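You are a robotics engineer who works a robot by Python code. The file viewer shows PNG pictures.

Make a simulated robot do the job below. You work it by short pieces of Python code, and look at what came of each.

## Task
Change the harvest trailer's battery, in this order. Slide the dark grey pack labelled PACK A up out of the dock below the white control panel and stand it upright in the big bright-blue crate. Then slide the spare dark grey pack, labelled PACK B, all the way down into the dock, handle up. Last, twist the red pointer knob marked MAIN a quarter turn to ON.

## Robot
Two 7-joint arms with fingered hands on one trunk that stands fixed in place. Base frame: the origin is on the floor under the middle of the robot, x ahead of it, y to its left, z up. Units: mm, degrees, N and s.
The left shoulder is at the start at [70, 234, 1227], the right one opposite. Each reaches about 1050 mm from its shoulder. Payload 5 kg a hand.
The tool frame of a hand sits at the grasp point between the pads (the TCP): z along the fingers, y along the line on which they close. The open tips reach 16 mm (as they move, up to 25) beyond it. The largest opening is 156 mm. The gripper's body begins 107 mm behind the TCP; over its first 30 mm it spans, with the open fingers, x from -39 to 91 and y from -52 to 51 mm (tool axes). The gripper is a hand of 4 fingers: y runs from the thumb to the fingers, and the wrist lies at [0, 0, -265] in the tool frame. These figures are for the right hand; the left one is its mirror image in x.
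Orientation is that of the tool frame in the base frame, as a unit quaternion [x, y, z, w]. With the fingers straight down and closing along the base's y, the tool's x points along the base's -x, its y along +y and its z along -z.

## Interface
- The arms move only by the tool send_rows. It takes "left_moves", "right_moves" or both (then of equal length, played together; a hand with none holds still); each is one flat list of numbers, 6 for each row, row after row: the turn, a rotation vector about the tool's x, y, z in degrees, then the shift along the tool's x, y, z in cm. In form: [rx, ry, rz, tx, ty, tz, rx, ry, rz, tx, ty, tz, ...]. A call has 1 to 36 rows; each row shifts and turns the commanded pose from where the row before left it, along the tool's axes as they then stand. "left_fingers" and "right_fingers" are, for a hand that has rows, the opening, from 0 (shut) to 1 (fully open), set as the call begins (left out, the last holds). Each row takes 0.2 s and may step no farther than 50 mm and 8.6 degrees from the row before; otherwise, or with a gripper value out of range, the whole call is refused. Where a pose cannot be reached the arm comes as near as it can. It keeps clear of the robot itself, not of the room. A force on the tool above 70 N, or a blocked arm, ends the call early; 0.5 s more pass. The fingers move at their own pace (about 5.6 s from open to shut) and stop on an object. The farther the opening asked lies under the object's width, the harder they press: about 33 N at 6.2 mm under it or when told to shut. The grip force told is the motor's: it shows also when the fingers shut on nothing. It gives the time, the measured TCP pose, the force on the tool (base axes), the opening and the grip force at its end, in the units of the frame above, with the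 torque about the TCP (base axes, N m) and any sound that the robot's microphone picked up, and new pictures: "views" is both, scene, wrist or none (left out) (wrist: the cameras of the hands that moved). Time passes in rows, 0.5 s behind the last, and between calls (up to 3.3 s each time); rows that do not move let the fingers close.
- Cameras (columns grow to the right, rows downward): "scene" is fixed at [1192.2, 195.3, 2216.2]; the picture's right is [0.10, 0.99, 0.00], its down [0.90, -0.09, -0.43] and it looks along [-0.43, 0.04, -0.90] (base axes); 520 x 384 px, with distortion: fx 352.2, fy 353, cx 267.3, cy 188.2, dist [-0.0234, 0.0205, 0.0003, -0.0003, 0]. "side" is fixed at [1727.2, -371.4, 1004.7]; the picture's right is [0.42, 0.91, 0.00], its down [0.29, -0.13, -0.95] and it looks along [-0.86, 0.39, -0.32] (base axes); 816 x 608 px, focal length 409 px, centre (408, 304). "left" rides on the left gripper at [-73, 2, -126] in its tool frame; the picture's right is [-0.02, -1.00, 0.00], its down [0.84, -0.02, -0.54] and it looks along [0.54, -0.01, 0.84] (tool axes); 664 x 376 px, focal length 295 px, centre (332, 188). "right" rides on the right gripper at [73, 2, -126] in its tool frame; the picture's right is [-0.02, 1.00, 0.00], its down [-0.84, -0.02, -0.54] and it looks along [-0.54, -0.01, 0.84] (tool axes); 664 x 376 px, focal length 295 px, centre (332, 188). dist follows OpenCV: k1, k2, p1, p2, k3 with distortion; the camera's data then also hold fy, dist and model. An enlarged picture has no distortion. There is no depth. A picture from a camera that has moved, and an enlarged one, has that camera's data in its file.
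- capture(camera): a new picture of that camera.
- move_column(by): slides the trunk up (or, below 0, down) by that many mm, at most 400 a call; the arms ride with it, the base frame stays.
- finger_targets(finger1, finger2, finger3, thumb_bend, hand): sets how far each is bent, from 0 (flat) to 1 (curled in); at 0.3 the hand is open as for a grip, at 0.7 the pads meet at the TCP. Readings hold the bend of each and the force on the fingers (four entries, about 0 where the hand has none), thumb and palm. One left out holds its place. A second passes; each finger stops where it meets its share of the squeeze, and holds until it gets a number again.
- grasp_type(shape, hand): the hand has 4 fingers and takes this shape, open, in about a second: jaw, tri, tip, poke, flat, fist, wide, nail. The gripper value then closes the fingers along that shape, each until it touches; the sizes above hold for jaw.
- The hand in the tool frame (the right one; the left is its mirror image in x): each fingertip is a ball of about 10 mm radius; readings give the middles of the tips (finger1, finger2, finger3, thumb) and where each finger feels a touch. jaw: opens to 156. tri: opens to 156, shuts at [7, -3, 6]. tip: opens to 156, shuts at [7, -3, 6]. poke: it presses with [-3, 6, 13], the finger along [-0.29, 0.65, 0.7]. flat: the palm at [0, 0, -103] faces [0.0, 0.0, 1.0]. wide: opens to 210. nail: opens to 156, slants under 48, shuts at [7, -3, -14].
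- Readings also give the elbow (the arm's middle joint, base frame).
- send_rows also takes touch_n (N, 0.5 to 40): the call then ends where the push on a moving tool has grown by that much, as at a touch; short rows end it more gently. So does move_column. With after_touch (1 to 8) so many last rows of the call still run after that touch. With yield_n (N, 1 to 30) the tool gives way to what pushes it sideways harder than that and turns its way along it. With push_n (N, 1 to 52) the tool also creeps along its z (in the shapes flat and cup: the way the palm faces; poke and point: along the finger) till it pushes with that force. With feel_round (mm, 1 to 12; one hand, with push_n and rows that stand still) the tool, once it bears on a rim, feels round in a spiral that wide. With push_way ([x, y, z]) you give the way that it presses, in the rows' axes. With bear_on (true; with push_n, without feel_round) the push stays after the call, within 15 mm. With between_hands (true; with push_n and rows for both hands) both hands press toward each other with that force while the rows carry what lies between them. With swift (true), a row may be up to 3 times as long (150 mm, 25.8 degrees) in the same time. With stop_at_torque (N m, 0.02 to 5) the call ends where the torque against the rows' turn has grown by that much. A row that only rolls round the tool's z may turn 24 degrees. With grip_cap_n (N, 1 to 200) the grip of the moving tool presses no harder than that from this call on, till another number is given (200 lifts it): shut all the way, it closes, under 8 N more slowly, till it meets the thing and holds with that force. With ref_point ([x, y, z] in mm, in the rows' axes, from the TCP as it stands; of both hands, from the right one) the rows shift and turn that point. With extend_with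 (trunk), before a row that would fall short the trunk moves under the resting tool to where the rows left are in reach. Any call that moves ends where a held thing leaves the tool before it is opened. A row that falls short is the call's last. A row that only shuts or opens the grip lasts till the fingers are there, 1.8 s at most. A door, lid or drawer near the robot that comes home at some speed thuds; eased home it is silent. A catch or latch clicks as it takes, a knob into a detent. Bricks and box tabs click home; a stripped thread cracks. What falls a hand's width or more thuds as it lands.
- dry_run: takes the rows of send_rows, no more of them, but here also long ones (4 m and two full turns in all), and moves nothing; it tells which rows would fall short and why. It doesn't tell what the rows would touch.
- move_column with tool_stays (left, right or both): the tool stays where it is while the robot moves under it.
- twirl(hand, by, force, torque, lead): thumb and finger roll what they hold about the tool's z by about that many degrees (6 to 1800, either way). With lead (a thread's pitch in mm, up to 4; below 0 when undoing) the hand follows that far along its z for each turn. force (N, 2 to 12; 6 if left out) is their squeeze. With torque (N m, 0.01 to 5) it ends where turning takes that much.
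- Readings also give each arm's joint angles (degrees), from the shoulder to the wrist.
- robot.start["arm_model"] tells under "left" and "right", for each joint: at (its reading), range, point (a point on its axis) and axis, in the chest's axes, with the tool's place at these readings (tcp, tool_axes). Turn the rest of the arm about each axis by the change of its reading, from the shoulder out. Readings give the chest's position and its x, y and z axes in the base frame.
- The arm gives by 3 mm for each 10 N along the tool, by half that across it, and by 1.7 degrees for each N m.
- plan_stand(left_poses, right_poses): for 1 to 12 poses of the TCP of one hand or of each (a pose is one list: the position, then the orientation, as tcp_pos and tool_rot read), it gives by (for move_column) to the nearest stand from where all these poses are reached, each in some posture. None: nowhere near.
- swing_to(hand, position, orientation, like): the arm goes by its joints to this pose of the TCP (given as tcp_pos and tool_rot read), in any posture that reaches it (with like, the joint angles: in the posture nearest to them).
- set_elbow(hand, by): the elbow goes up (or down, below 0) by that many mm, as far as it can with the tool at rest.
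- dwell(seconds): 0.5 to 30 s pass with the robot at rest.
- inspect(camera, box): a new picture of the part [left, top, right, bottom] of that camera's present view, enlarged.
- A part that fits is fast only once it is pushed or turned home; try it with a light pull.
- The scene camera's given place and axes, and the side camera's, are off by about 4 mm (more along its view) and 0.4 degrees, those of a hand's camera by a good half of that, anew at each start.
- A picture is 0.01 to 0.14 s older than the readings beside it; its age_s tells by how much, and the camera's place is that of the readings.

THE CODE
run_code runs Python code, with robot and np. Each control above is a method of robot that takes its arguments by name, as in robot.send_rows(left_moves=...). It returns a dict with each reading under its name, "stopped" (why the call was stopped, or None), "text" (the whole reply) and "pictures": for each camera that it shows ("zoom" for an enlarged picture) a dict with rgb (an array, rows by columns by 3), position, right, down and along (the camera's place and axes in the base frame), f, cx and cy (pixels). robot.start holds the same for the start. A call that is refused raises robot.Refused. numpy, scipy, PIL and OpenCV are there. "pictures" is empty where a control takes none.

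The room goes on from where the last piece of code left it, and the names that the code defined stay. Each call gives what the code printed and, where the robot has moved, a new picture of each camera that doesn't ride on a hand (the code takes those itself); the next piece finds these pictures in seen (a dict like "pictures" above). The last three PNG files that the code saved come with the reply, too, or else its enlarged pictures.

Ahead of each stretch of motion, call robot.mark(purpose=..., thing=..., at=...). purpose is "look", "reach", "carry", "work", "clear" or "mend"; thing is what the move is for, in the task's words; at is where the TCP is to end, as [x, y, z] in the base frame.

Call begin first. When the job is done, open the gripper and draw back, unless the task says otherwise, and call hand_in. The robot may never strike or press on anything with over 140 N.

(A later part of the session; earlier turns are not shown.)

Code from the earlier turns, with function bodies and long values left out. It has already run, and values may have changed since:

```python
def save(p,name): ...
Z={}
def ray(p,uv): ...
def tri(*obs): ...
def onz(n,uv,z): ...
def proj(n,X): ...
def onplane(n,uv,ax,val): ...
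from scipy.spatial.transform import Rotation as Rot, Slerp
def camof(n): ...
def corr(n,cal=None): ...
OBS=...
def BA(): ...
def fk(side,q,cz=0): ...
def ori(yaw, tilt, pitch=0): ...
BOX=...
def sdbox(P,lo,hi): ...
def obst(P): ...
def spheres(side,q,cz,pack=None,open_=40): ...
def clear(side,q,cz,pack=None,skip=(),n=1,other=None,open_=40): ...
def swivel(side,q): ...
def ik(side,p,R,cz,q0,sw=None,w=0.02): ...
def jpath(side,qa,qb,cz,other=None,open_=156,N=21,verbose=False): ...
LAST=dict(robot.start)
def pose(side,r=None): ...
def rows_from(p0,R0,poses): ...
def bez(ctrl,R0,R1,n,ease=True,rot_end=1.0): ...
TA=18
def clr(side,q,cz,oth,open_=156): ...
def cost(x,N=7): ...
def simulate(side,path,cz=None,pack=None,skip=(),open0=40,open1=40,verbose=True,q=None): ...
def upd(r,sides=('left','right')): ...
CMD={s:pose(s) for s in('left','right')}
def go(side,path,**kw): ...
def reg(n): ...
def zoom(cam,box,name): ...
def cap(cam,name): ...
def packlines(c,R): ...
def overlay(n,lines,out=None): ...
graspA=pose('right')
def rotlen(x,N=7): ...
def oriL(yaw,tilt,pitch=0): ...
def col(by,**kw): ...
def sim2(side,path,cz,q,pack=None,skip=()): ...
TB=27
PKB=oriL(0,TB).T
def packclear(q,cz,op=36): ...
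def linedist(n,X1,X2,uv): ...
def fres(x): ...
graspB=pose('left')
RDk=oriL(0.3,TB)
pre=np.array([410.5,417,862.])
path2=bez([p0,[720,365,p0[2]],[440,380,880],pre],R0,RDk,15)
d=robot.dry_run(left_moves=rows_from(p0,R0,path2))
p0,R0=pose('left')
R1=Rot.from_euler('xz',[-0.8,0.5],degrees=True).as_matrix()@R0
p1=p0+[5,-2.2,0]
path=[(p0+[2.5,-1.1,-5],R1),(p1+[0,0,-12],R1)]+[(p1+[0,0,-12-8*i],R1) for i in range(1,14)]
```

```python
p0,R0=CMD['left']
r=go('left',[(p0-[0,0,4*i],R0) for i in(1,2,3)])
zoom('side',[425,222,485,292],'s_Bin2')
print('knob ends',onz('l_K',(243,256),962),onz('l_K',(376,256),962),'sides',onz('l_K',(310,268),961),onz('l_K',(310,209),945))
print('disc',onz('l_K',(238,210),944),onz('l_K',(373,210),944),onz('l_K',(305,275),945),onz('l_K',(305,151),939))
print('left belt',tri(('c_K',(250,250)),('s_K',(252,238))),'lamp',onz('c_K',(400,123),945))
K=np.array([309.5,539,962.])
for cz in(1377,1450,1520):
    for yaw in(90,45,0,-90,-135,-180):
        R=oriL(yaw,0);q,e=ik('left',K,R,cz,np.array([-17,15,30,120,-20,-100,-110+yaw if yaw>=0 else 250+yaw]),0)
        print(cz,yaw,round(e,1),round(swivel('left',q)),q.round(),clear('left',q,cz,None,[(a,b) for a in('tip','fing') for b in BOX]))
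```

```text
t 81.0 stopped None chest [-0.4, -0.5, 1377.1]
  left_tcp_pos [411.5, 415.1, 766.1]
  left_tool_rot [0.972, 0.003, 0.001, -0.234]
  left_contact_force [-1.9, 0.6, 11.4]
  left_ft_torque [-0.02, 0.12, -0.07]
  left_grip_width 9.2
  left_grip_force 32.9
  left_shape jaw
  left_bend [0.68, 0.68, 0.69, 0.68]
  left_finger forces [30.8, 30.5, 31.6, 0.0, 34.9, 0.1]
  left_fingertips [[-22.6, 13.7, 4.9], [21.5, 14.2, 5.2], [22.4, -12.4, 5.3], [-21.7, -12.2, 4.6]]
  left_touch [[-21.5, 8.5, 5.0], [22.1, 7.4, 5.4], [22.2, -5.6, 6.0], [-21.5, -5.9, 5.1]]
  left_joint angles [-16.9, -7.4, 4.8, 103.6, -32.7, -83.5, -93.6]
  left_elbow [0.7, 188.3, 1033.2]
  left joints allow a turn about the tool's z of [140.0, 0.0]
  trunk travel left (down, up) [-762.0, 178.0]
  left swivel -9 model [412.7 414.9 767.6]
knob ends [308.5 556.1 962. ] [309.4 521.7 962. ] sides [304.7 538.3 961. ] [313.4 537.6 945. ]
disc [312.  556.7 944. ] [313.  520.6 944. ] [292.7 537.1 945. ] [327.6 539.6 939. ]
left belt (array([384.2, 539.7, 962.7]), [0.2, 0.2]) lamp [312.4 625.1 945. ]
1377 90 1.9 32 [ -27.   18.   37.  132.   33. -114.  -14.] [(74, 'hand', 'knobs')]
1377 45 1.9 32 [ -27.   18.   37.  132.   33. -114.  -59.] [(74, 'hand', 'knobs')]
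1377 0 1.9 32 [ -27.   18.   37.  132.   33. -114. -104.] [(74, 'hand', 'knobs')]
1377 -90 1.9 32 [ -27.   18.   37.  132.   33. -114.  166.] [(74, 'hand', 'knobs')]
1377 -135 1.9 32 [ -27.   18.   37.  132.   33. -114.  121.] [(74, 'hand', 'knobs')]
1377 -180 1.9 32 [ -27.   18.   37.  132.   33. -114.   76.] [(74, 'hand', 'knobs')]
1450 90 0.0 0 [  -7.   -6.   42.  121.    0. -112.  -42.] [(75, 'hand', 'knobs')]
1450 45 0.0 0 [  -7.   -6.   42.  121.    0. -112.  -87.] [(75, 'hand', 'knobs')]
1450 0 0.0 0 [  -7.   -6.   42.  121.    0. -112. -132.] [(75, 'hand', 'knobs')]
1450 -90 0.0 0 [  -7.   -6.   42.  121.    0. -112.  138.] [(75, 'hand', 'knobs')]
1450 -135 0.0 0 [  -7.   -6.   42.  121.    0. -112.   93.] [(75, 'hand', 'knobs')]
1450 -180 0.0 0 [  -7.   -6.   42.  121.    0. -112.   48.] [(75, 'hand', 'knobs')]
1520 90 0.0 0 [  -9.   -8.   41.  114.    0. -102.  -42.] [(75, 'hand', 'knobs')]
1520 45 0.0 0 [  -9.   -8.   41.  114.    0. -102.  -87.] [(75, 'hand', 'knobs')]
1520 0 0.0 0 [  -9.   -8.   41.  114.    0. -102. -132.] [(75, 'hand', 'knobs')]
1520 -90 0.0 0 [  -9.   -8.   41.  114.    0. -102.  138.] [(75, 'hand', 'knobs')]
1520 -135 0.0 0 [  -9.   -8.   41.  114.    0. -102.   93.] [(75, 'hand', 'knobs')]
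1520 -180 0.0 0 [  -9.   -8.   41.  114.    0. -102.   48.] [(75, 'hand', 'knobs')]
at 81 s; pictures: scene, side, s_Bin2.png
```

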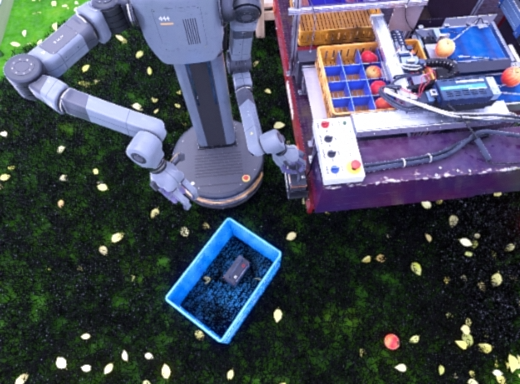

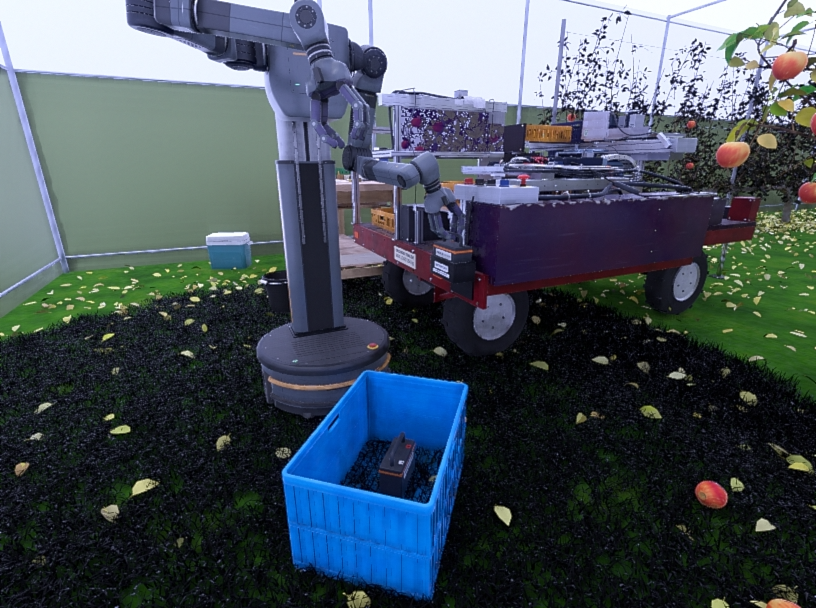

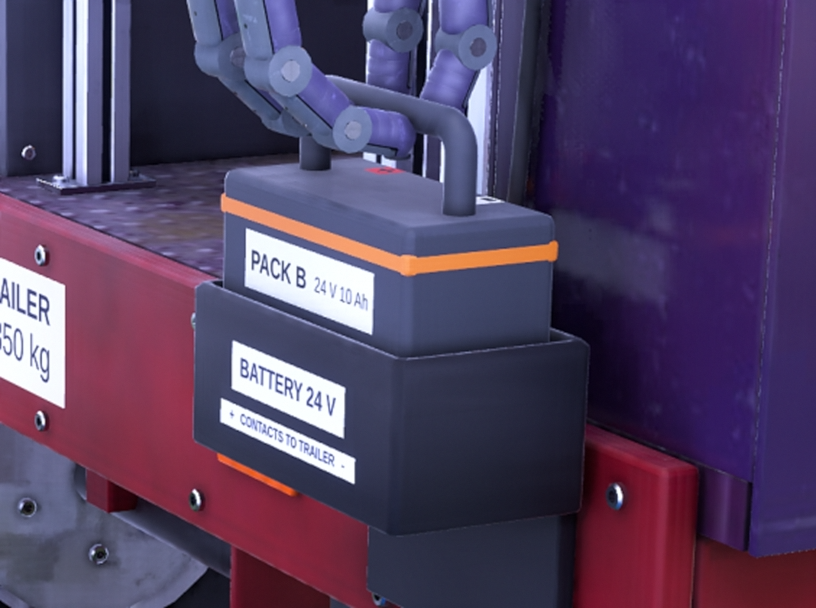

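```python
p0,R0=CMD['left'];p1=p0+[0,0,4];pm=pose('left')[0]
robot.mark(purpose='clear',thing='PACK B',at=(pm-R0[:,2]*55).tolist())
r=go('left',[(p1,R0)]*5,left_fingers=35/156)
assert r['left_grip_width']>28
r=go('left',bez([p1,p1-R0[:,2]*55],R0,R0,3))
K=np.array([309.3,539,962.5]);RK=oriL(90,0);gK=K+[0,-13,0];preK=gK+[0,0,42]
robot.mark(purpose='reach',thing='red pointer knob marked MAIN',at=gK.tolist())
q=np.array(LAST['left_joint angles']);w=min(clear('left',q,z,open_=35)[0] for z in range(1377,1540,10));print(w)
assert w[0]>25
r=col(160)
p0,R0=CMD['left']
path=bez([p0,p0+[-30,30,70],preK+[0,-50,30],preK],R0,RK,17)
print(simulate('left',path,open0=35,open1=32))
def turn(p,R,c,ang): 
    Rz=Rot.from_euler('z',ang,degrees=True).as_matrix(); return (c+Rz@(p-c),Rz@R)
print(robot.dry_run(left_moves=rows_from(p0,R0,path+[(gK,RK)]+[turn(gK,RK,K,-a) for a in range(10,101,10)]))['text'])
zoom('side',[425,222,485,292],'s_Bin3')
```

```text
t 82.9 stopped None chest [0.5, -0.0, 1376.5]
  left_tcp_pos [411.6, 414.5, 757.5]
  left_tool_rot [0.973, 0.003, -0.001, -0.229]
  left_contact_force [-1.0, 0.1, 0.4]
  left_mean force [-0.06, 0.12, 1.1]
  left_ft_torque [-0.01, 0.0, 0.03]
  left_grip_width 35.4
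  left_grip_force 0.1
  left_shape jaw
  left_bend [0.61, 0.61, 0.61, 0.61]
  left_finger forces [0.0, 0.0, 0.0, 0.0, 0.0, 0.1]
  left_fingertips [[-21.9, 27.8, 6.4], [22.3, 27.6, 5.8], [22.0, -27.0, 5.9], [-22.3, -26.1, 5.6]]
  left_joint angles [-16.7, -7.3, 5.1, 102.6, -32.0, -83.0, -93.4]
  left_elbow [2.3, 190.4, 1031.3]
  left joints allow a turn about the tool's z of [140.0, 0.0]
  trunk travel left (down, up) [-762.0, 178.0]
  left swivel -9 model [411.8 414.8 758.8]
t 84.0 stopped None chest [0.5, 0.1, 1376.5]
  left_tcp_pos [410.0, 391.7, 808.8]
  left_tool_rot [0.973, 0.003, 0.0, -0.229]
  left_contact_force [0.0, -0.1, 0.0]
  left_ft_torque [-0.03, -0.03, -0.02]
  left_grip_width 35.4
  left_grip_force 0.1
  left_shape jaw
  left_bend [0.61, 0.61, 0.61, 0.61]
  left_finger forces [0.0, 0.0, 0.0, 0.1, 0.0, 0.0]
  left_fingertips [[-21.9, 27.8, 6.4], [22.3, 27.6, 5.8], [22.0, -27.0, 5.9], [-22.3, -26.1, 5.6]]
  left_joint angles [-17.6, -9.1, 2.3, 109.8, -34.2, -89.2, -95.0]
  left_elbow [-3.3, 178.2, 1033.8]
  left joints allow a turn about the tool's z of [140.0, 0.0]
  trunk travel left (down, up) [-762.0, 178.0]
  left swivel -11 model [411.6 391.1 808.4]
(48, 'tip', 'purple')
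t 86.5 stopped None chest [-0.0, -0.1, 1537.9]
  left_tcp_pos [412.1, 390.1, 967.2]
  left_tool_rot [0.973, 0.003, 0.0, -0.229]
  left_contact_force [0.8, 0.2, 0.6]
  left_ft_torque [-0.01, 0.02, -0.01]
  left_grip_width 35.4
  left_grip_force 0.0
  left_shape jaw
  left_bend [0.61, 0.61, 0.61, 0.61]
  left_finger forces [0.1, 0.0, 0.1, 0.0, 0.0, 0.0]
  left_fingertips [[-21.9, 27.8, 6.4], [22.3, 27.6, 5.8], [22.0, -27.0, 5.9], [-22.3, -26.1, 5.6]]
  left_joint angles [-17.5, -9.1, 2.3, 109.6, -34.3, -89.2, -94.9]
  left_elbow [-2.1, 177.6, 1195.7]
  right_tcp_pos [661.0, -50.1, 1231.7]
  right_tool_rot [0.341, 0.927, 0.149, 0.053]
  right_contact_force [0.8, -0.6, -0.2]
  right_ft_torque [-0.01, 0.01, 0.02]
  right_grip_width 40.3
  right_grip_force 0.0
  right_shape jaw
  right_bend [0.6, 0.6, 0.6, 0.6]
  right_finger forces [0.0, 0.1, 0.1, 0.0, 0.1, 0.1]
  right_fingertips [[22.1, 29.6, 6.7], [-22.3, 28.6, 5.9], [-21.8, -29.5, 7.0], [21.8, -28.9, 5.6]]
  right_joint angles [92.6, 43.9, -100.6, 110.0, 83.3, -63.7, 18.0]
  right_elbow [346.9, -455.2, 1544.9]
  trunk travel left (down, up) [-922.0, 18.0]
  left swivel -12 model [411.9 391.2 969.2]
  right swivel 96 model [ 659.9  -49.5 1233.3]
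0 [411. 391. 970.] 0 -12 [-17. -10.   3. 110. -34. -90. -94.] [(67, 'tip', 'panel'), (87, 'tip', 'knobs')]
1 [408. 394. 976.] 0 -13 [-17. -10.   4. 111. -34. -91. -93.] [(66, 'tip', 'panel'), (83, 'tip', 'knobs')]
2 [403. 399. 984.] 0 -13 [-16. -12.   6. 112. -34. -92. -91.] [(66, 'tip', 'panel'), (79, 'tip', 'knobs')]
3 [396. 406. 994.] 0 -14 [-15. -13.   8. 113. -33. -94. -88.] [(66, 'tip', 'panel'), (74, 'tip', 'knobs')]
4 [ 388.  413. 1003.] 0 -15 [-14. -15.  11. 115. -32. -96. -86.] [(67, 'tip', 'panel'), (70, 'tip', 'knobs')]
5 [ 379.  421. 1010.] 0 -16 [-13. -16.  14. 116. -32. -97. -83.] [(67, 'tip', 'knobs'), (68, 'tip', 'panel')]
6 [ 369.  430. 1016.] 0 -17 [-11. -18.  17. 118. -30. -99. -80.] [(63, 'tip', 'knobs'), (69, 'tip', 'panel')]
7 [ 360.  440. 1020.] 0 -17 [ -10.  -19.   21.  119.  -29. -100.  -78.] [(60, 'tip', 'knobs'), (70, 'tip', 'panel')]
8 [ 350.  450. 1023.] 0 -17 [  -8.  -19.   25.  120.  -28. -101.  -75.] [(56, 'tip', 'knobs'), (69, 'tip', 'panel')]
9 [ 341.  460. 1024.] 0 -18 [  -7.  -20.   28.  120.  -26. -102.  -72.] [(52, 'tip', 'knobs'), (65, 'tip', 'panel')]
10 [ 332.  471. 1024.] 0 -18 [  -5.  -20.   32.  120.  -24. -103.  -69.] [(48, 'tip', 'knobs'), (62, 'tip', 'panel')]
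11 [ 324.  483. 1022.] 0 -18 [  -3.  -20.   37.  120.  -22. -103.  -67.] [(43, 'tip', 'knobs'), (60, 'tip', 'panel')]
12 [ 317.  495. 1019.] 0 -18 [  -1.  -20.   41.  119.  -20. -104.  -63.] [(36, 'tip', 'knobs'), (57, 'tip', 'panel')]
13 [ 312.  507. 1014.] 0 -18 [   1.  -19.   45.  118.  -18. -104.  -60.] [(31, 'tip', 'knobs'), (52, 'tip', 'panel')]
14 [ 310.  517. 1010.] 0 -18 [   3.  -19.   48.  117.  -17. -104.  -58.] [(27, 'tip', 'knobs'), (47, 'tip', 'ycrate')]
15 [ 309.  523. 1006.] 0 -18 [   4.  -18.   50.  116.  -16. -104.  -56.] [(23, 'tip', 'knobs'), (43, 'tip', 'ycrate')]
16 [ 309.  526. 1004.] 0 -18 [   4.  -18.   50.  115.  -15. -104.  -55.] [(22, 'tip', 'knobs'), (41, 'tip', 'ycrate')]
(22, 'tip', 'knobs')
every row is in reach
left fingertips at the last pose, as now bent (base frame): [[269.0, 519.0, 958.0], [313.0, 512.0, 958.0], [322.0, 565.0, 958.0], [279.0, 572.0, 957.0]]
at 86 s; pictures: scene, side, s_Bin3.png
```

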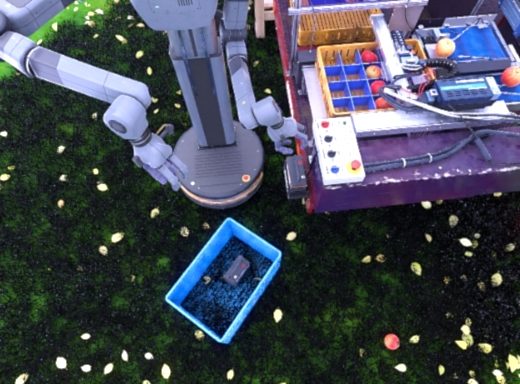

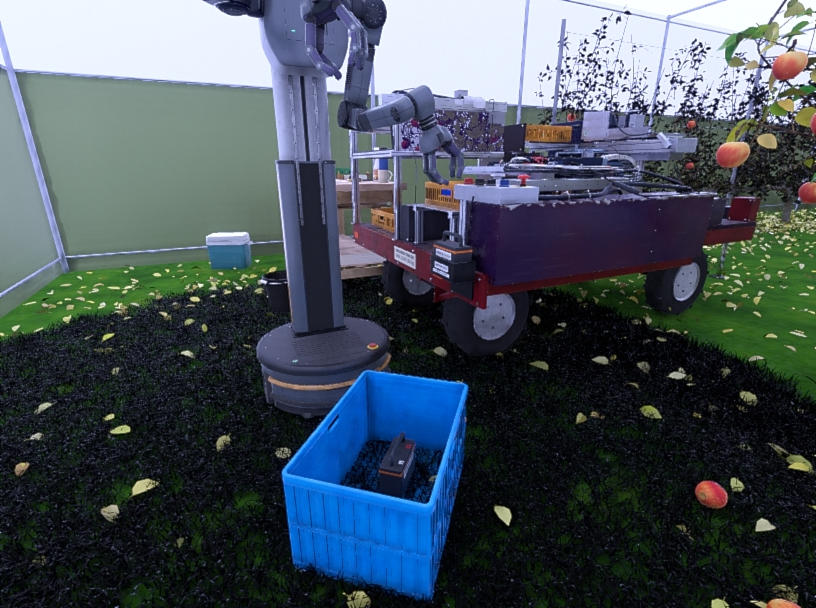

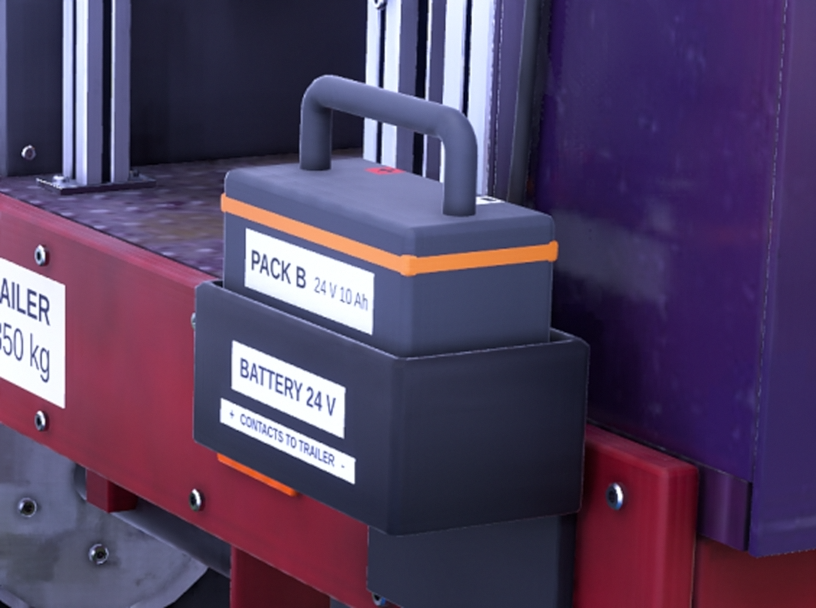

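```python
r=go('left',path,left_fingers=31/156)
zoom('left',[220,40,440,240],'l_K2')
def knoblines(K,ang=90):
    R=Rot.from_euler('z',ang,degrees=True).as_matrix()
    L=[np.array([(x*17.3,y*5.5,0) for x,y in[(-1,-1),(1,-1),(1,1),(-1,1),(-1,-1)]])@R.T+K]
    t=np.linspace(0,2*np.pi,40);L.append(np.c_[18*np.cos(t),18*np.sin(t),0*t-18]+K)
    return L
overlay('l_K2',knoblines(K),'l_K2o')
zoom('side',[440,140,510,200],'s_K2')
```

```text
t 90.5 stopped None chest [-0.4, -0.1, 1537.6]
  left_tcp_pos [308.6, 526.6, 1006.3]
  left_tool_rot [0.706, 0.708, 0.0, -0.002]
  left_contact_force [0.4, -0.1, 0.6]
  left_ft_torque [0.0, -0.02, -0.05]
  left_grip_width 31.9
  left_grip_force 0.1
  left_shape jaw
  left_bend [0.62, 0.62, 0.62, 0.62]
  left_finger forces [0.0, 0.0, 0.0, 0.0, 0.1, 0.1]
  left_fingertips [[-21.2, 25.0, 5.8], [21.7, 26.1, 5.9], [21.7, -25.5, 5.9], [-21.6, -25.3, 5.8]]
  left_joint angles [-6.6, -10.5, 41.9, 117.8, -3.6, -105.9, -43.8]
  left_elbow [54.9, 189.2, 1187.6]
  left joints allow a turn about the tool's z of [180.0, 0.0]
  trunk travel left (down, up) [-922.0, 18.0]
  left swivel -4 model [ 307.6  526.2 1007.2]
at 91 s; pictures: scene, side, l_K2.png, l_K2o.png, s_K2.png
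```

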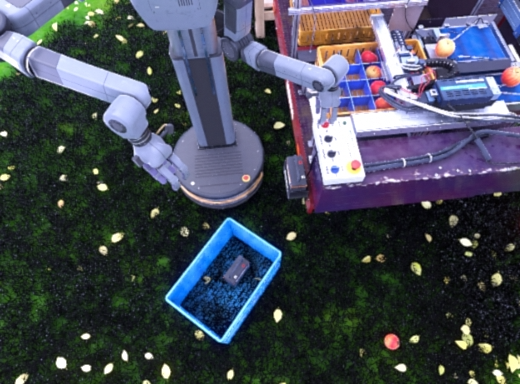

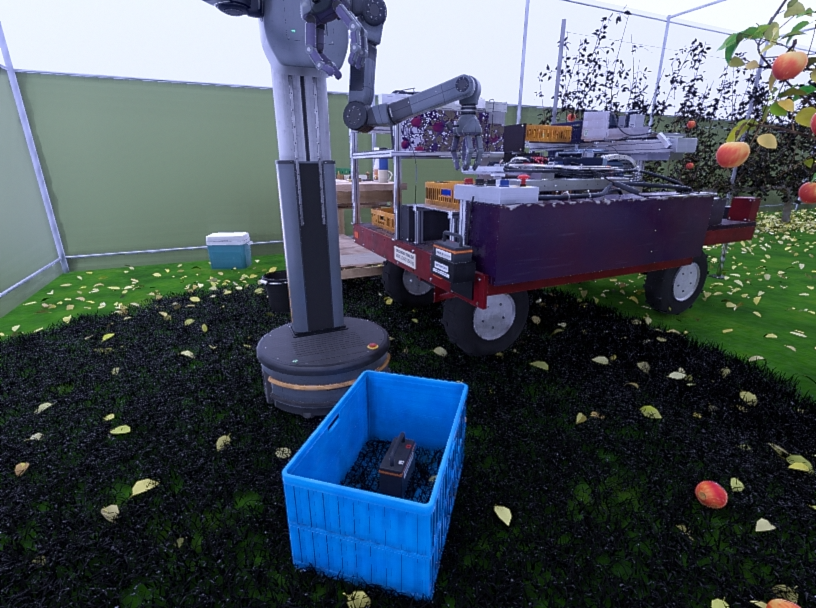

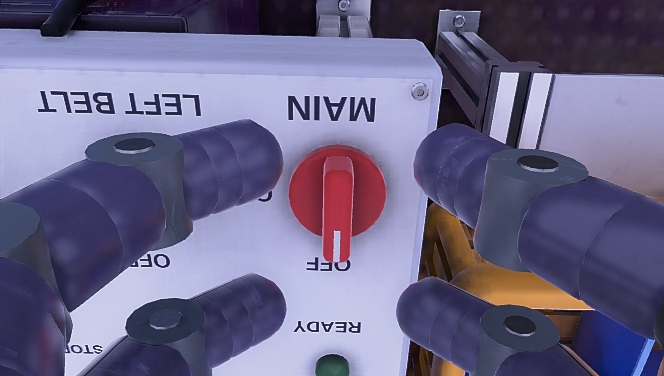

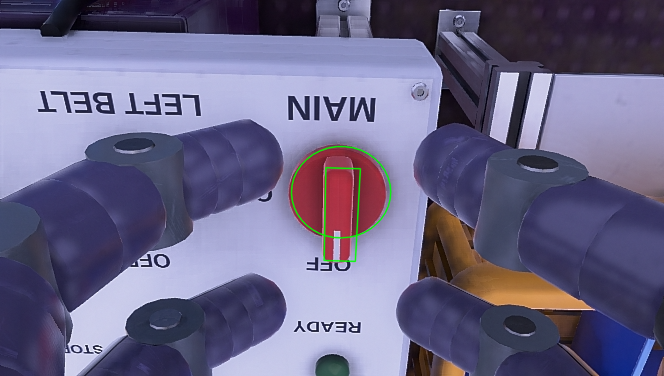

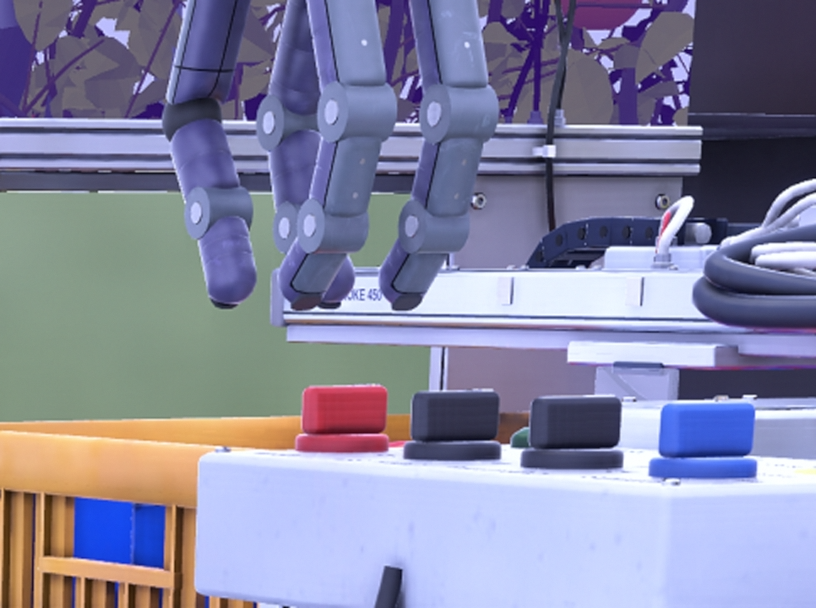

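```python
K=np.array([310.3,539,962.]);gK=K+[0,-13.5,0.8]
CMD['left']=pose('left');p0,R0=CMD['left']
r=go('left',bez([p0,gK],R0,RK,4))
if np.linalg.norm(r['left_contact_force'])<5 and np.linalg.norm(pose('left')[0]-gK)<3.5:
    r=go('left',[(gK,RK)],left_fingers=0,grip_cap_n=22)
zoom('left',[220,60,440,280],'l_K3');zoom('side',[440,150,510,205],'s_K3')
```

```text
t 91.8 stopped None chest [-0.3, -0.1, 1537.6]
  left_tcp_pos [311.1, 523.9, 962.8]
  left_tool_rot [0.707, 0.708, 0.0, 0.003]
  left_contact_force [0.8, 1.2, 0.3]
  left_ft_torque [-0.01, -0.04, -0.01]
  left_grip_width 31.9
  left_grip_force 0.0
  left_shape jaw
  left_bend [0.62, 0.62, 0.62, 0.62]
  left_finger forces [0.0, 0.1, 0.1, 0.1, 0.0, 0.0]
  left_fingertips [[-21.2, 25.0, 5.8], [21.7, 26.1, 5.9], [21.7, -25.5, 5.9], [-21.6, -25.3, 5.8]]
  left_joint angles [-7.5, -11.2, 41.7, 112.9, -3.0, -99.9, -43.3]
  left_elbow [49.3, 187.4, 1189.4]
  left joints allow a turn about the tool's z of [190.0, 0.0]
  trunk travel left (down, up) [-922.0, 18.0]
  left swivel -4 model [310.9 523.1 963.5]
t 93.5 stopped None chest [-0.8, -0.3, 1536.2]
  left_tcp_pos [310.7, 523.9, 962.9]
  left_tool_rot [0.707, 0.708, 0.0, 0.003]
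  left_contact_force [-0.6, -0.6, -0.5]
  left_mean force [0.0, -0.2, 0.14]
  left_ft_torque [0.0, -0.03, 0.04]
  left_grip_width 0.0
  left_grip_force 2.6
  left_shape jaw
  left_bend [0.7, 0.68, 0.67, 0.7]
  left_finger forces [0.0, 0.2, 0.5, 0.0, 0.0, 0.0]
  left_fingertips [[-22.1, 10.6, 6.8], [21.6, 13.3, 6.0], [21.1, -14.0, 6.0], [-23.0, -6.0, 6.8]]
  left_touch [None, [22.2, 4.6, 5.7], [22.3, -5.8, 5.7], None]
  left_joint angles [-7.5, -11.2, 41.7, 113.0, -3.0, -99.9, -43.3]
  left_elbow [49.3, 187.4, 1189.4]
  left joints allow a turn about the tool's z of [190.0, 0.0]
  trunk travel left (down, up) [-922.0, 18.0]
  left swivel -4 model [311.1 523.4 962.8]
at 93 s; pictures: scene, side, l_K3.png, s_K3.png
```

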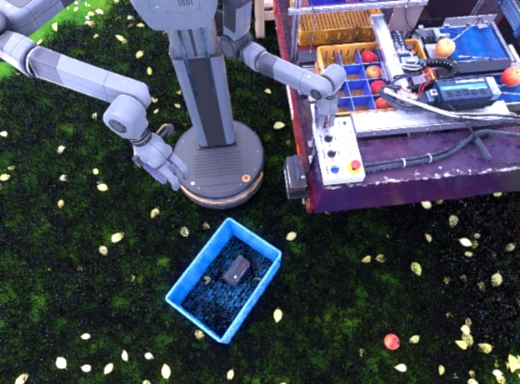

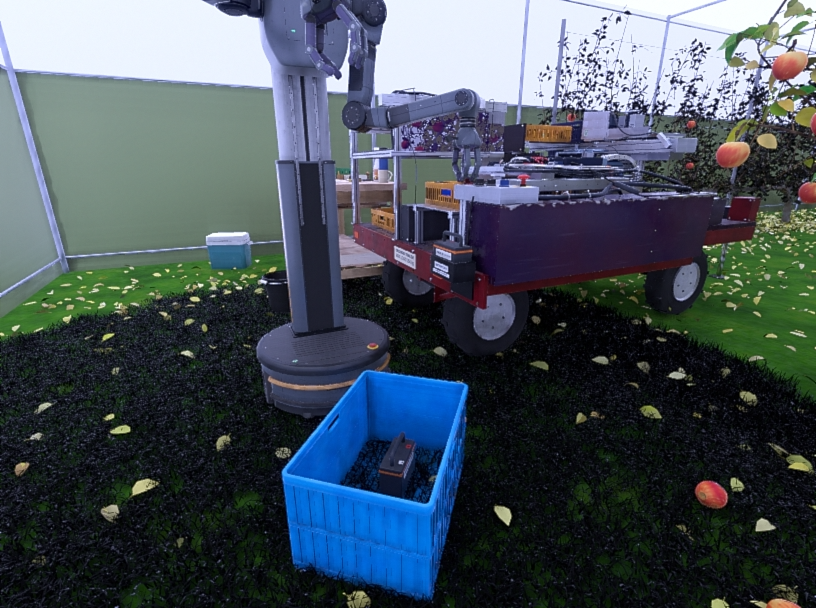

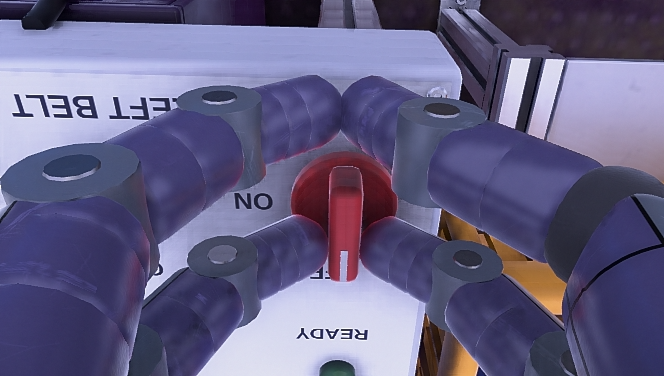

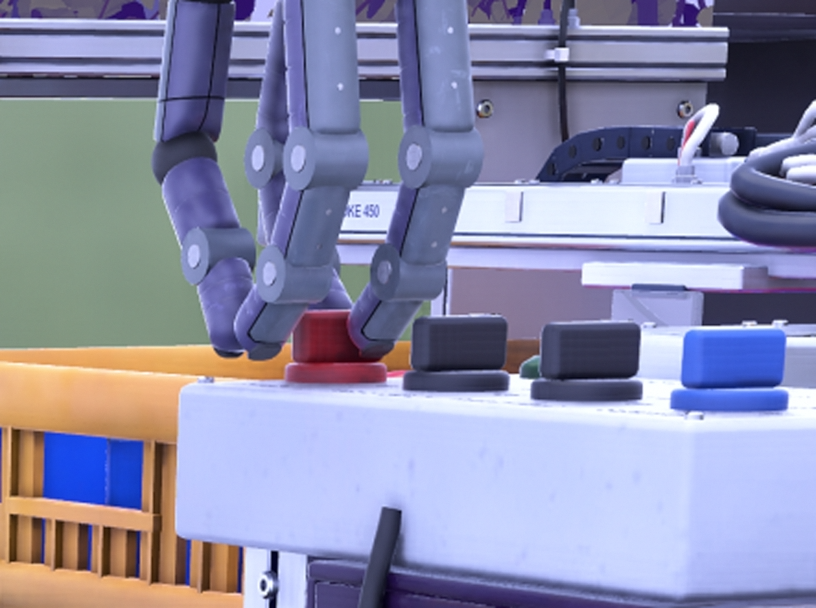

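```python
r=robot.capture(camera='left');print(r['text'])
if 'left_finger forces' not in r:
    r=robot.dwell(seconds=0.5);upd(r,('left',))
```

```text
taken
t 94.0 stopped None chest [-0.6, -0.2, 1536.2]
  left_tcp_pos [310.8, 523.9, 962.7]
  left_tool_rot [0.707, 0.708, 0.0, 0.003]
  left_contact_force [0.5, 0.0, -0.7]
  left_mean force [-0.04, -0.24, -0.97]
  left_ft_torque [0.0, -0.02, 0.01]
  left_grip_width 0.5
  left_grip_force 3.2
  left_shape jaw
  left_bend [0.7, 0.69, 0.68, 0.7]
  left_finger forces [0.0, 2.0, 2.1, 0.0, 0.1, 0.1]
  left_fingertips [[-22.7, 10.5, 5.8], [22.0, 11.7, 6.7], [22.0, -14.0, 6.2], [-22.5, -6.4, 6.2]]
  left_touch [None, [21.8, 4.6, 5.1], [21.5, -6.2, 6.4], None]
  left_joint angles [-7.5, -11.2, 41.7, 112.9, -3.0, -99.9, -43.3]
  left_elbow [49.3, 187.4, 1189.4]
  trunk travel left (down, up) [-922.0, 18.0]
  left swivel -4 model [310.9 523.1 962.1]
at 94 s; pictures: scene, side
```

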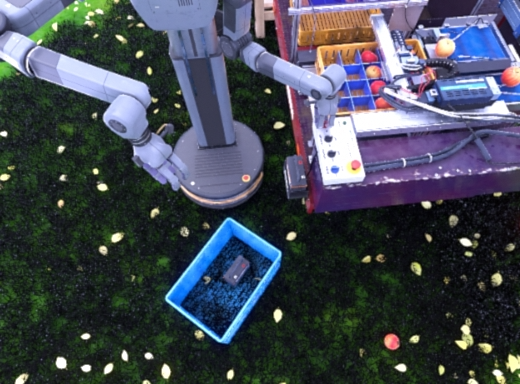

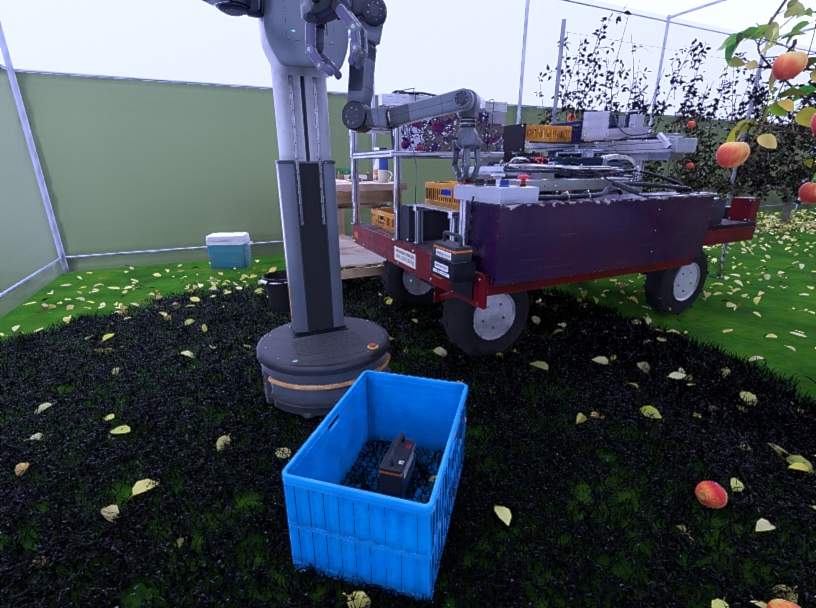

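```python
r=robot.finger_targets(finger2=0.78,finger3=0.78,hand='left');upd(r,('left',))
zoom('left',[220,60,440,280],'l_K4')
```

```text
t 94.9 stopped None chest [-0.6, -0.1, 1536.2]
  left_tcp_pos [310.7, 524.0, 962.4]
  left_tool_rot [0.707, 0.708, 0.0, 0.003]
  left_contact_force [-0.8, 0.2, 0.0]
  left_mean force [-0.68, 0.04, 0.01]
  left_ft_torque [-0.02, 0.03, -0.01]
  left_grip_width 0.6
  left_grip_force 6.7
  left_shape fingers
  left_bend [0.7, 0.69, 0.69, 0.7]
  left_finger forces [0.1, 6.2, 6.9, 0.1, 0.1, 0.0]
  left_fingertips [[-22.7, 10.5, 5.8], [21.8, 12.5, 5.5], [21.6, -13.2, 6.5], [-21.6, -4.8, 5.8]]
  left_touch [None, [21.7, 5.0, 5.0], [22.1, -6.5, 5.8], None]
  left_joint angles [-7.5, -11.2, 41.7, 112.9, -3.0, -99.9, -43.3]
  left_elbow [49.3, 187.4, 1189.4]
  trunk travel left (down, up) [-922.0, 18.0]
  left swivel -4 model [310.9 523.1 962.1]
at 95 s; pictures: scene, side, l_K4.png
```

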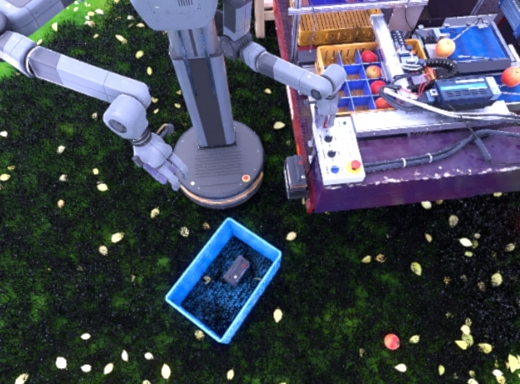

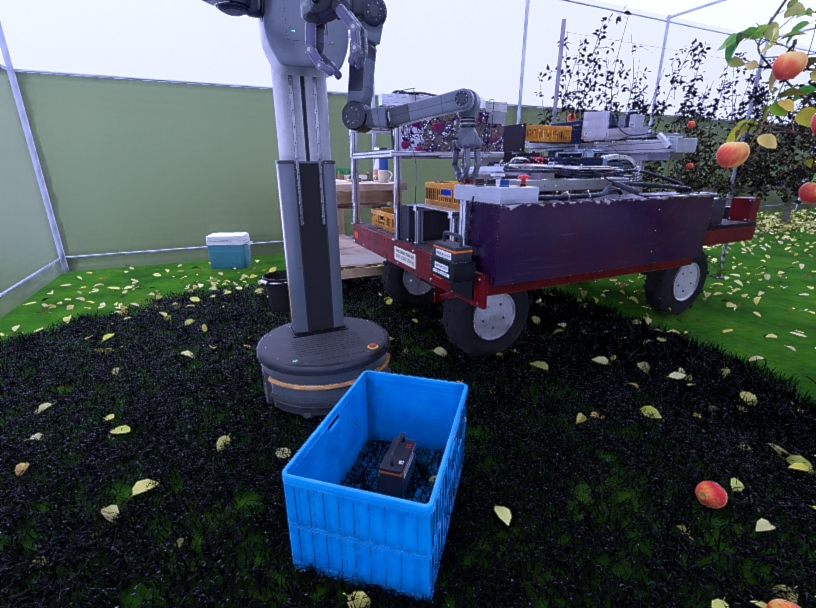

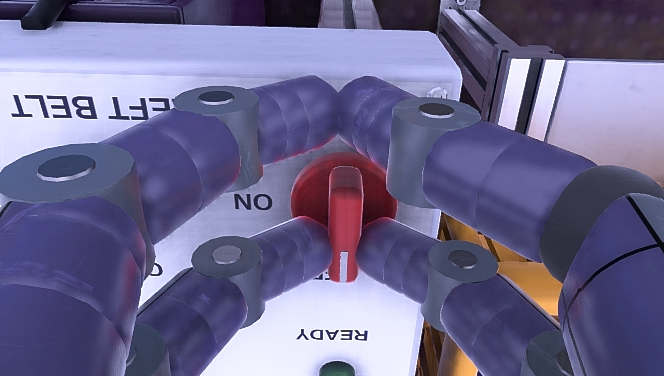

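```python
K=np.array([310.7,538.7,962.])
CMD['left']=pose('left');p0,R0=CMD['left'];pK0,RK0=p0,R0
angs=[4,10,17.5,25,32.5,40,47.5,55,62.5,70,77.5,84,88,91]
path=[turn(p0,R0,K,-a) for a in angs]
robot.mark(purpose='work',thing='red pointer knob marked MAIN',at=path[-1][0].tolist())
r=go('left',path,stop_at_torque=0.7,grip_cap_n=200);print(r['text'][-300:])
print(Rot.from_matrix(pose('left')[1]@RK0.T).as_euler('xyz',degrees=True))
zoom('left',[220,60,440,280],'l_K5');zoom('side',[440,150,510,205],'s_K5')
```

```text
t 98.2 stopped None chest [-0.3, -0.0, 1538.0]
  left_tcp_pos [295.5, 539.9, 962.9]
  left_tool_rot [1.0, -0.008, -0.003, 0.003]
  left_contact_force [-3.4, 0.7, -0.1]
  left_ft_torque [-0.02, 0.01, -0.03]
  left_grip_width 0.6
  left_grip_force 7.2
  left_shape fingers
  left_bend [0.7, 0.7, 0.68, 0.7]
  left_finger forces [0.0, 6.9, 6.2, 0.0, 0.0, 0.1]
  left_fingertips [[-22.7, 10.5, 5.8], [22.2, 10.8, 4.6], [21.6, -13.2, 6.5], [-21.6, -4.8, 5.8]]
  left_touch [None, [21.4, 4.4, 5.9], [21.9, -5.5, 5.9], None]
  left_joint angles [-28.3, 9.9, 30.1, 116.3, 21.9, -95.3, -112.6]
  left_elbow [-66.1, 311.9, 1222.0]
  left joints allow a turn about the tool's z of [90.0, -100.0]
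  trunk travel left (down, up) [-922.0, 18.0]
  heard click
  left swivel 29 model [295.  538.8 963. ]
, 110.1, 83.3, -63.7, 18.1]
right_elbow: [344.9, -455.7, 1546.2]
left joints allow a turn about the tool's z of: [90.0, -100.0]
trunk travel left (down, up): [-922.0, 18.0]
chest position: [-0.3, -0.0, 1538.0]
chest axes: [[1.0, 0.0, 0.0002], [0.0, 1.0, -0.0001], [-0.0002, 0.0001, 1.0]]
heard: click
[ -0.0977329   -0.10386102 -90.99759506]
at 98 s; pictures: scene, side, l_K5.png, s_K5.png
```

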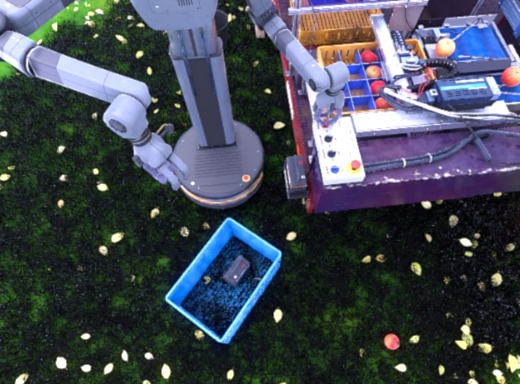

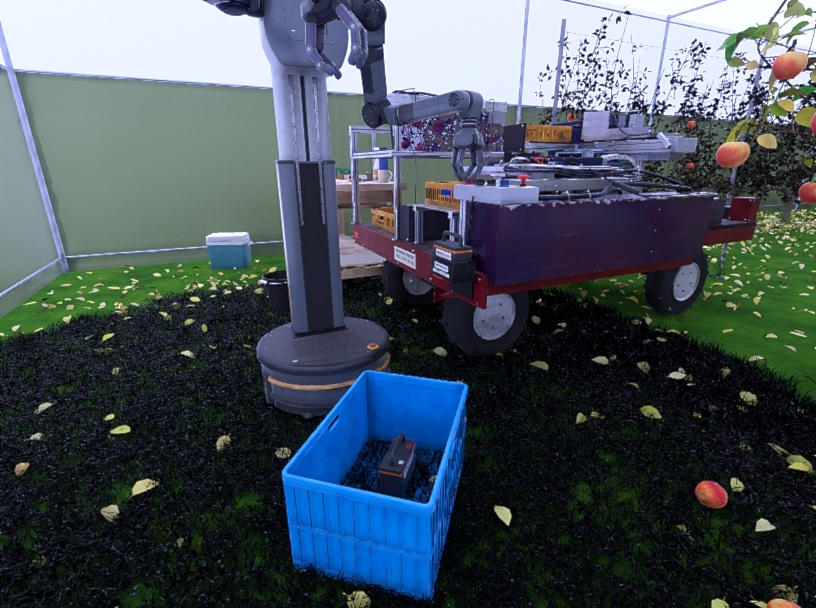

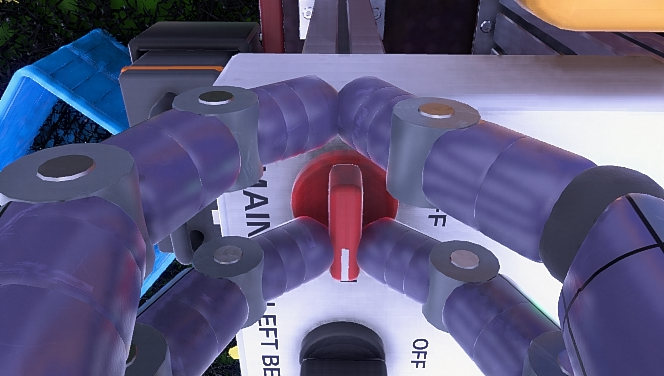

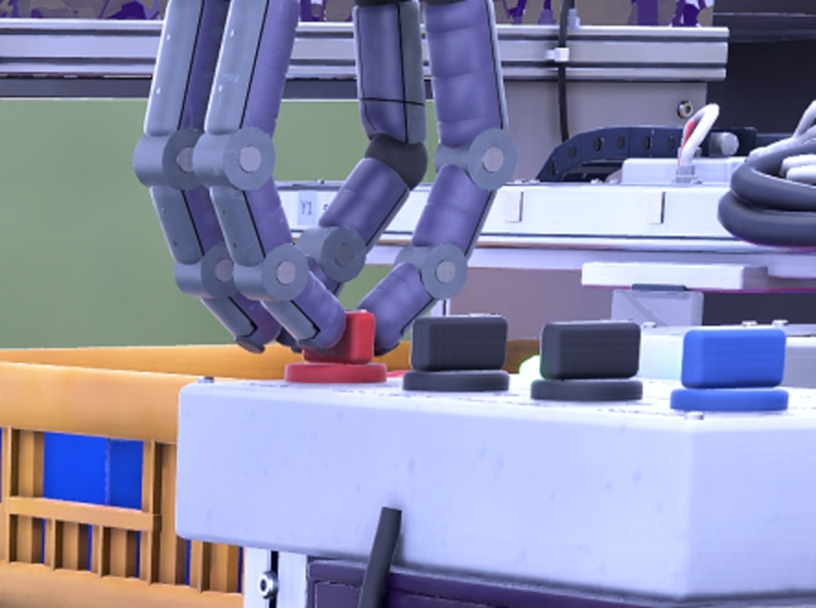

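```python
p0,R0=CMD['left'];end=p0+[0,-25,125]
path=bez([p0,p0+[0,0,80],end],R0,R0,7)
print(simulate('left',path[2:],verbose=False),robot.dry_run(left_moves=rows_from(p0,R0,path))['text'])
robot.mark(purpose='clear',thing='red pointer knob marked MAIN',at=end.tolist())
r=go('left',[(p0,R0)],left_fingers=36/156)
assert r['left_grip_width']>28
r=go('left',path,left_fingers=0.5)
zoom('left',[200,20,470,260],'l_end');zoom('scene',[275,110,375,210],'c_end');zoom('scene',[150,205,300,355],'c_Cend')
```

```text
(31, 'tip', 'knobs') every row is in reach
left fingertips at the last pose, as now bent (base frame): [[274.0, 505.0, 1081.0], [318.0, 504.0, 1082.0], [318.0, 528.0, 1081.0], [274.0, 520.0, 1081.0]]
t 99.6 stopped None chest [1.6, -0.7, 1538.5]
  left_tcp_pos [296.2, 539.0, 963.4]
  left_tool_rot [1.0, -0.008, -0.003, 0.003]
  left_contact_force [0.1, -0.6, -0.4]
  left_mean force [-1.12, -0.19, -0.53]
  left_ft_torque [0.01, -0.03, -0.03]
  left_grip_width 35.6
  left_grip_force 0.0
  left_shape jaw
  left_bend [0.61, 0.61, 0.61, 0.61]
  left_finger forces [0.0, 0.1, 0.0, 0.1, 0.0, 0.0]
  left_fingertips [[-22.1, 26.9, 6.6], [22.1, 26.6, 6.4], [21.4, -28.0, 6.2], [-22.3, -28.2, 7.2]]
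  left_joint angles [-28.2, 10.0, 30.1, 116.3, 21.9, -95.3, -112.5]
  left_elbow [-68.6, 312.9, 1219.5]
  left joints allow a turn about the tool's z of [90.0, -100.0]
  trunk travel left (down, up) [-922.0, 18.0]
  left swivel 29 model [296.3 539.5 964.3]
t 101.5 stopped None chest [0.7, 0.3, 1536.3]
  left_tcp_pos [296.4, 514.2, 1086.4]
  left_tool_rot [1.0, -0.008, -0.002, 0.002]
  left_contact_force [0.2, 0.8, -0.3]
  left_ft_torque [-0.01, 0.02, 0.0]
  left_grip_width 77.1
  left_grip_force 0.1
  left_shape jaw
  left_bend [0.5, 0.5, 0.5, 0.51]
  left_finger forces [0.0, 0.1, 0.0, 0.0, 0.1, 0.0]
  left_fingertips [[-21.8, 48.8, 6.9], [22.0, 48.0, 5.6], [21.8, -47.5, 5.3], [-22.0, -47.7, 7.1]]
  left_joint angles [-27.0, 10.0, 34.0, 132.6, 24.6, -112.7, -109.0]
  left_elbow [-62.6, 313.1, 1217.6]
  left joints allow a turn about the tool's z of [90.0, -280.0]
  trunk travel left (down, up) [-922.0, 18.0]
  left swivel 26 model [ 294.2  513.8 1087. ]
at 101 s; pictures: scene, side, l_end.png, c_end.png, c_Cend.png
```

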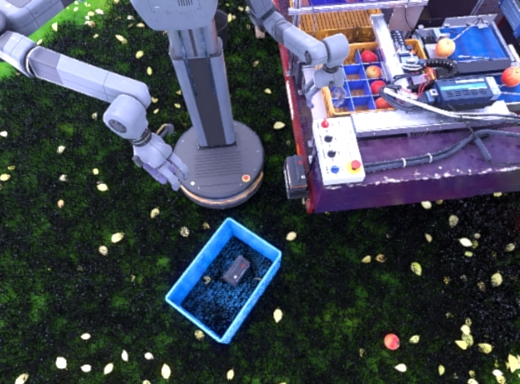

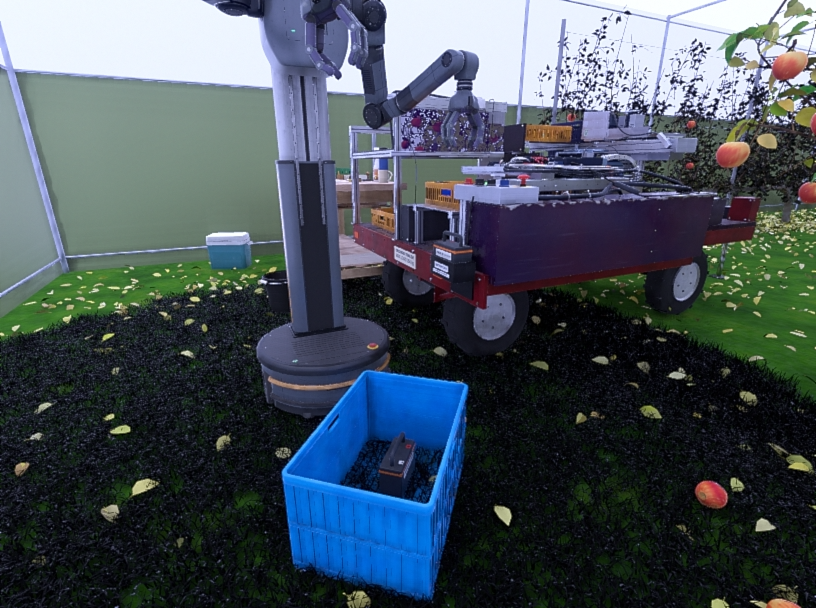

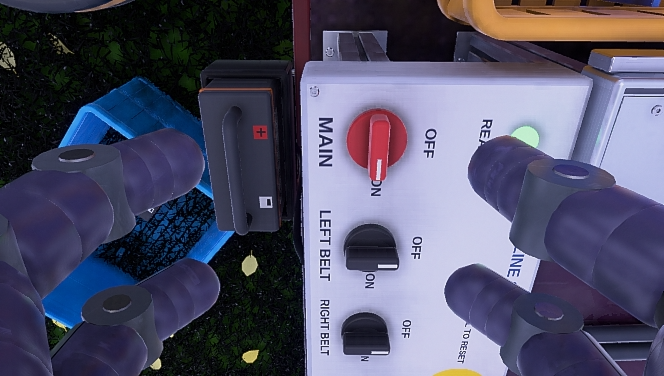

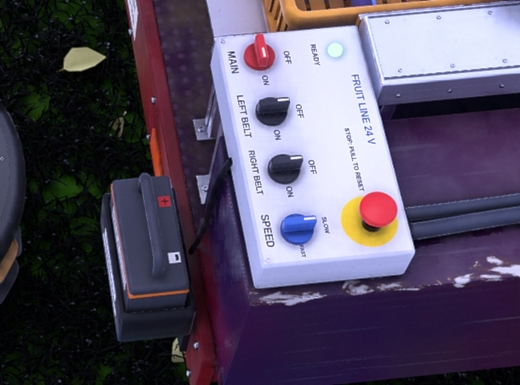

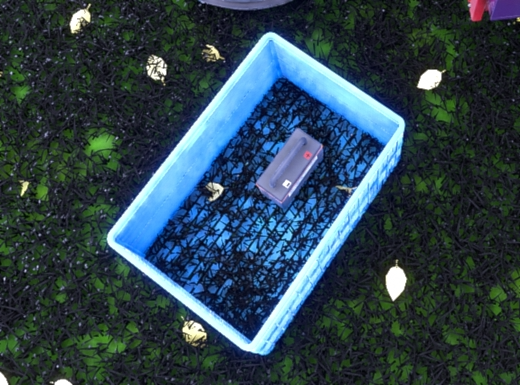

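Request:
hand_in()

```text
Handed in.
```

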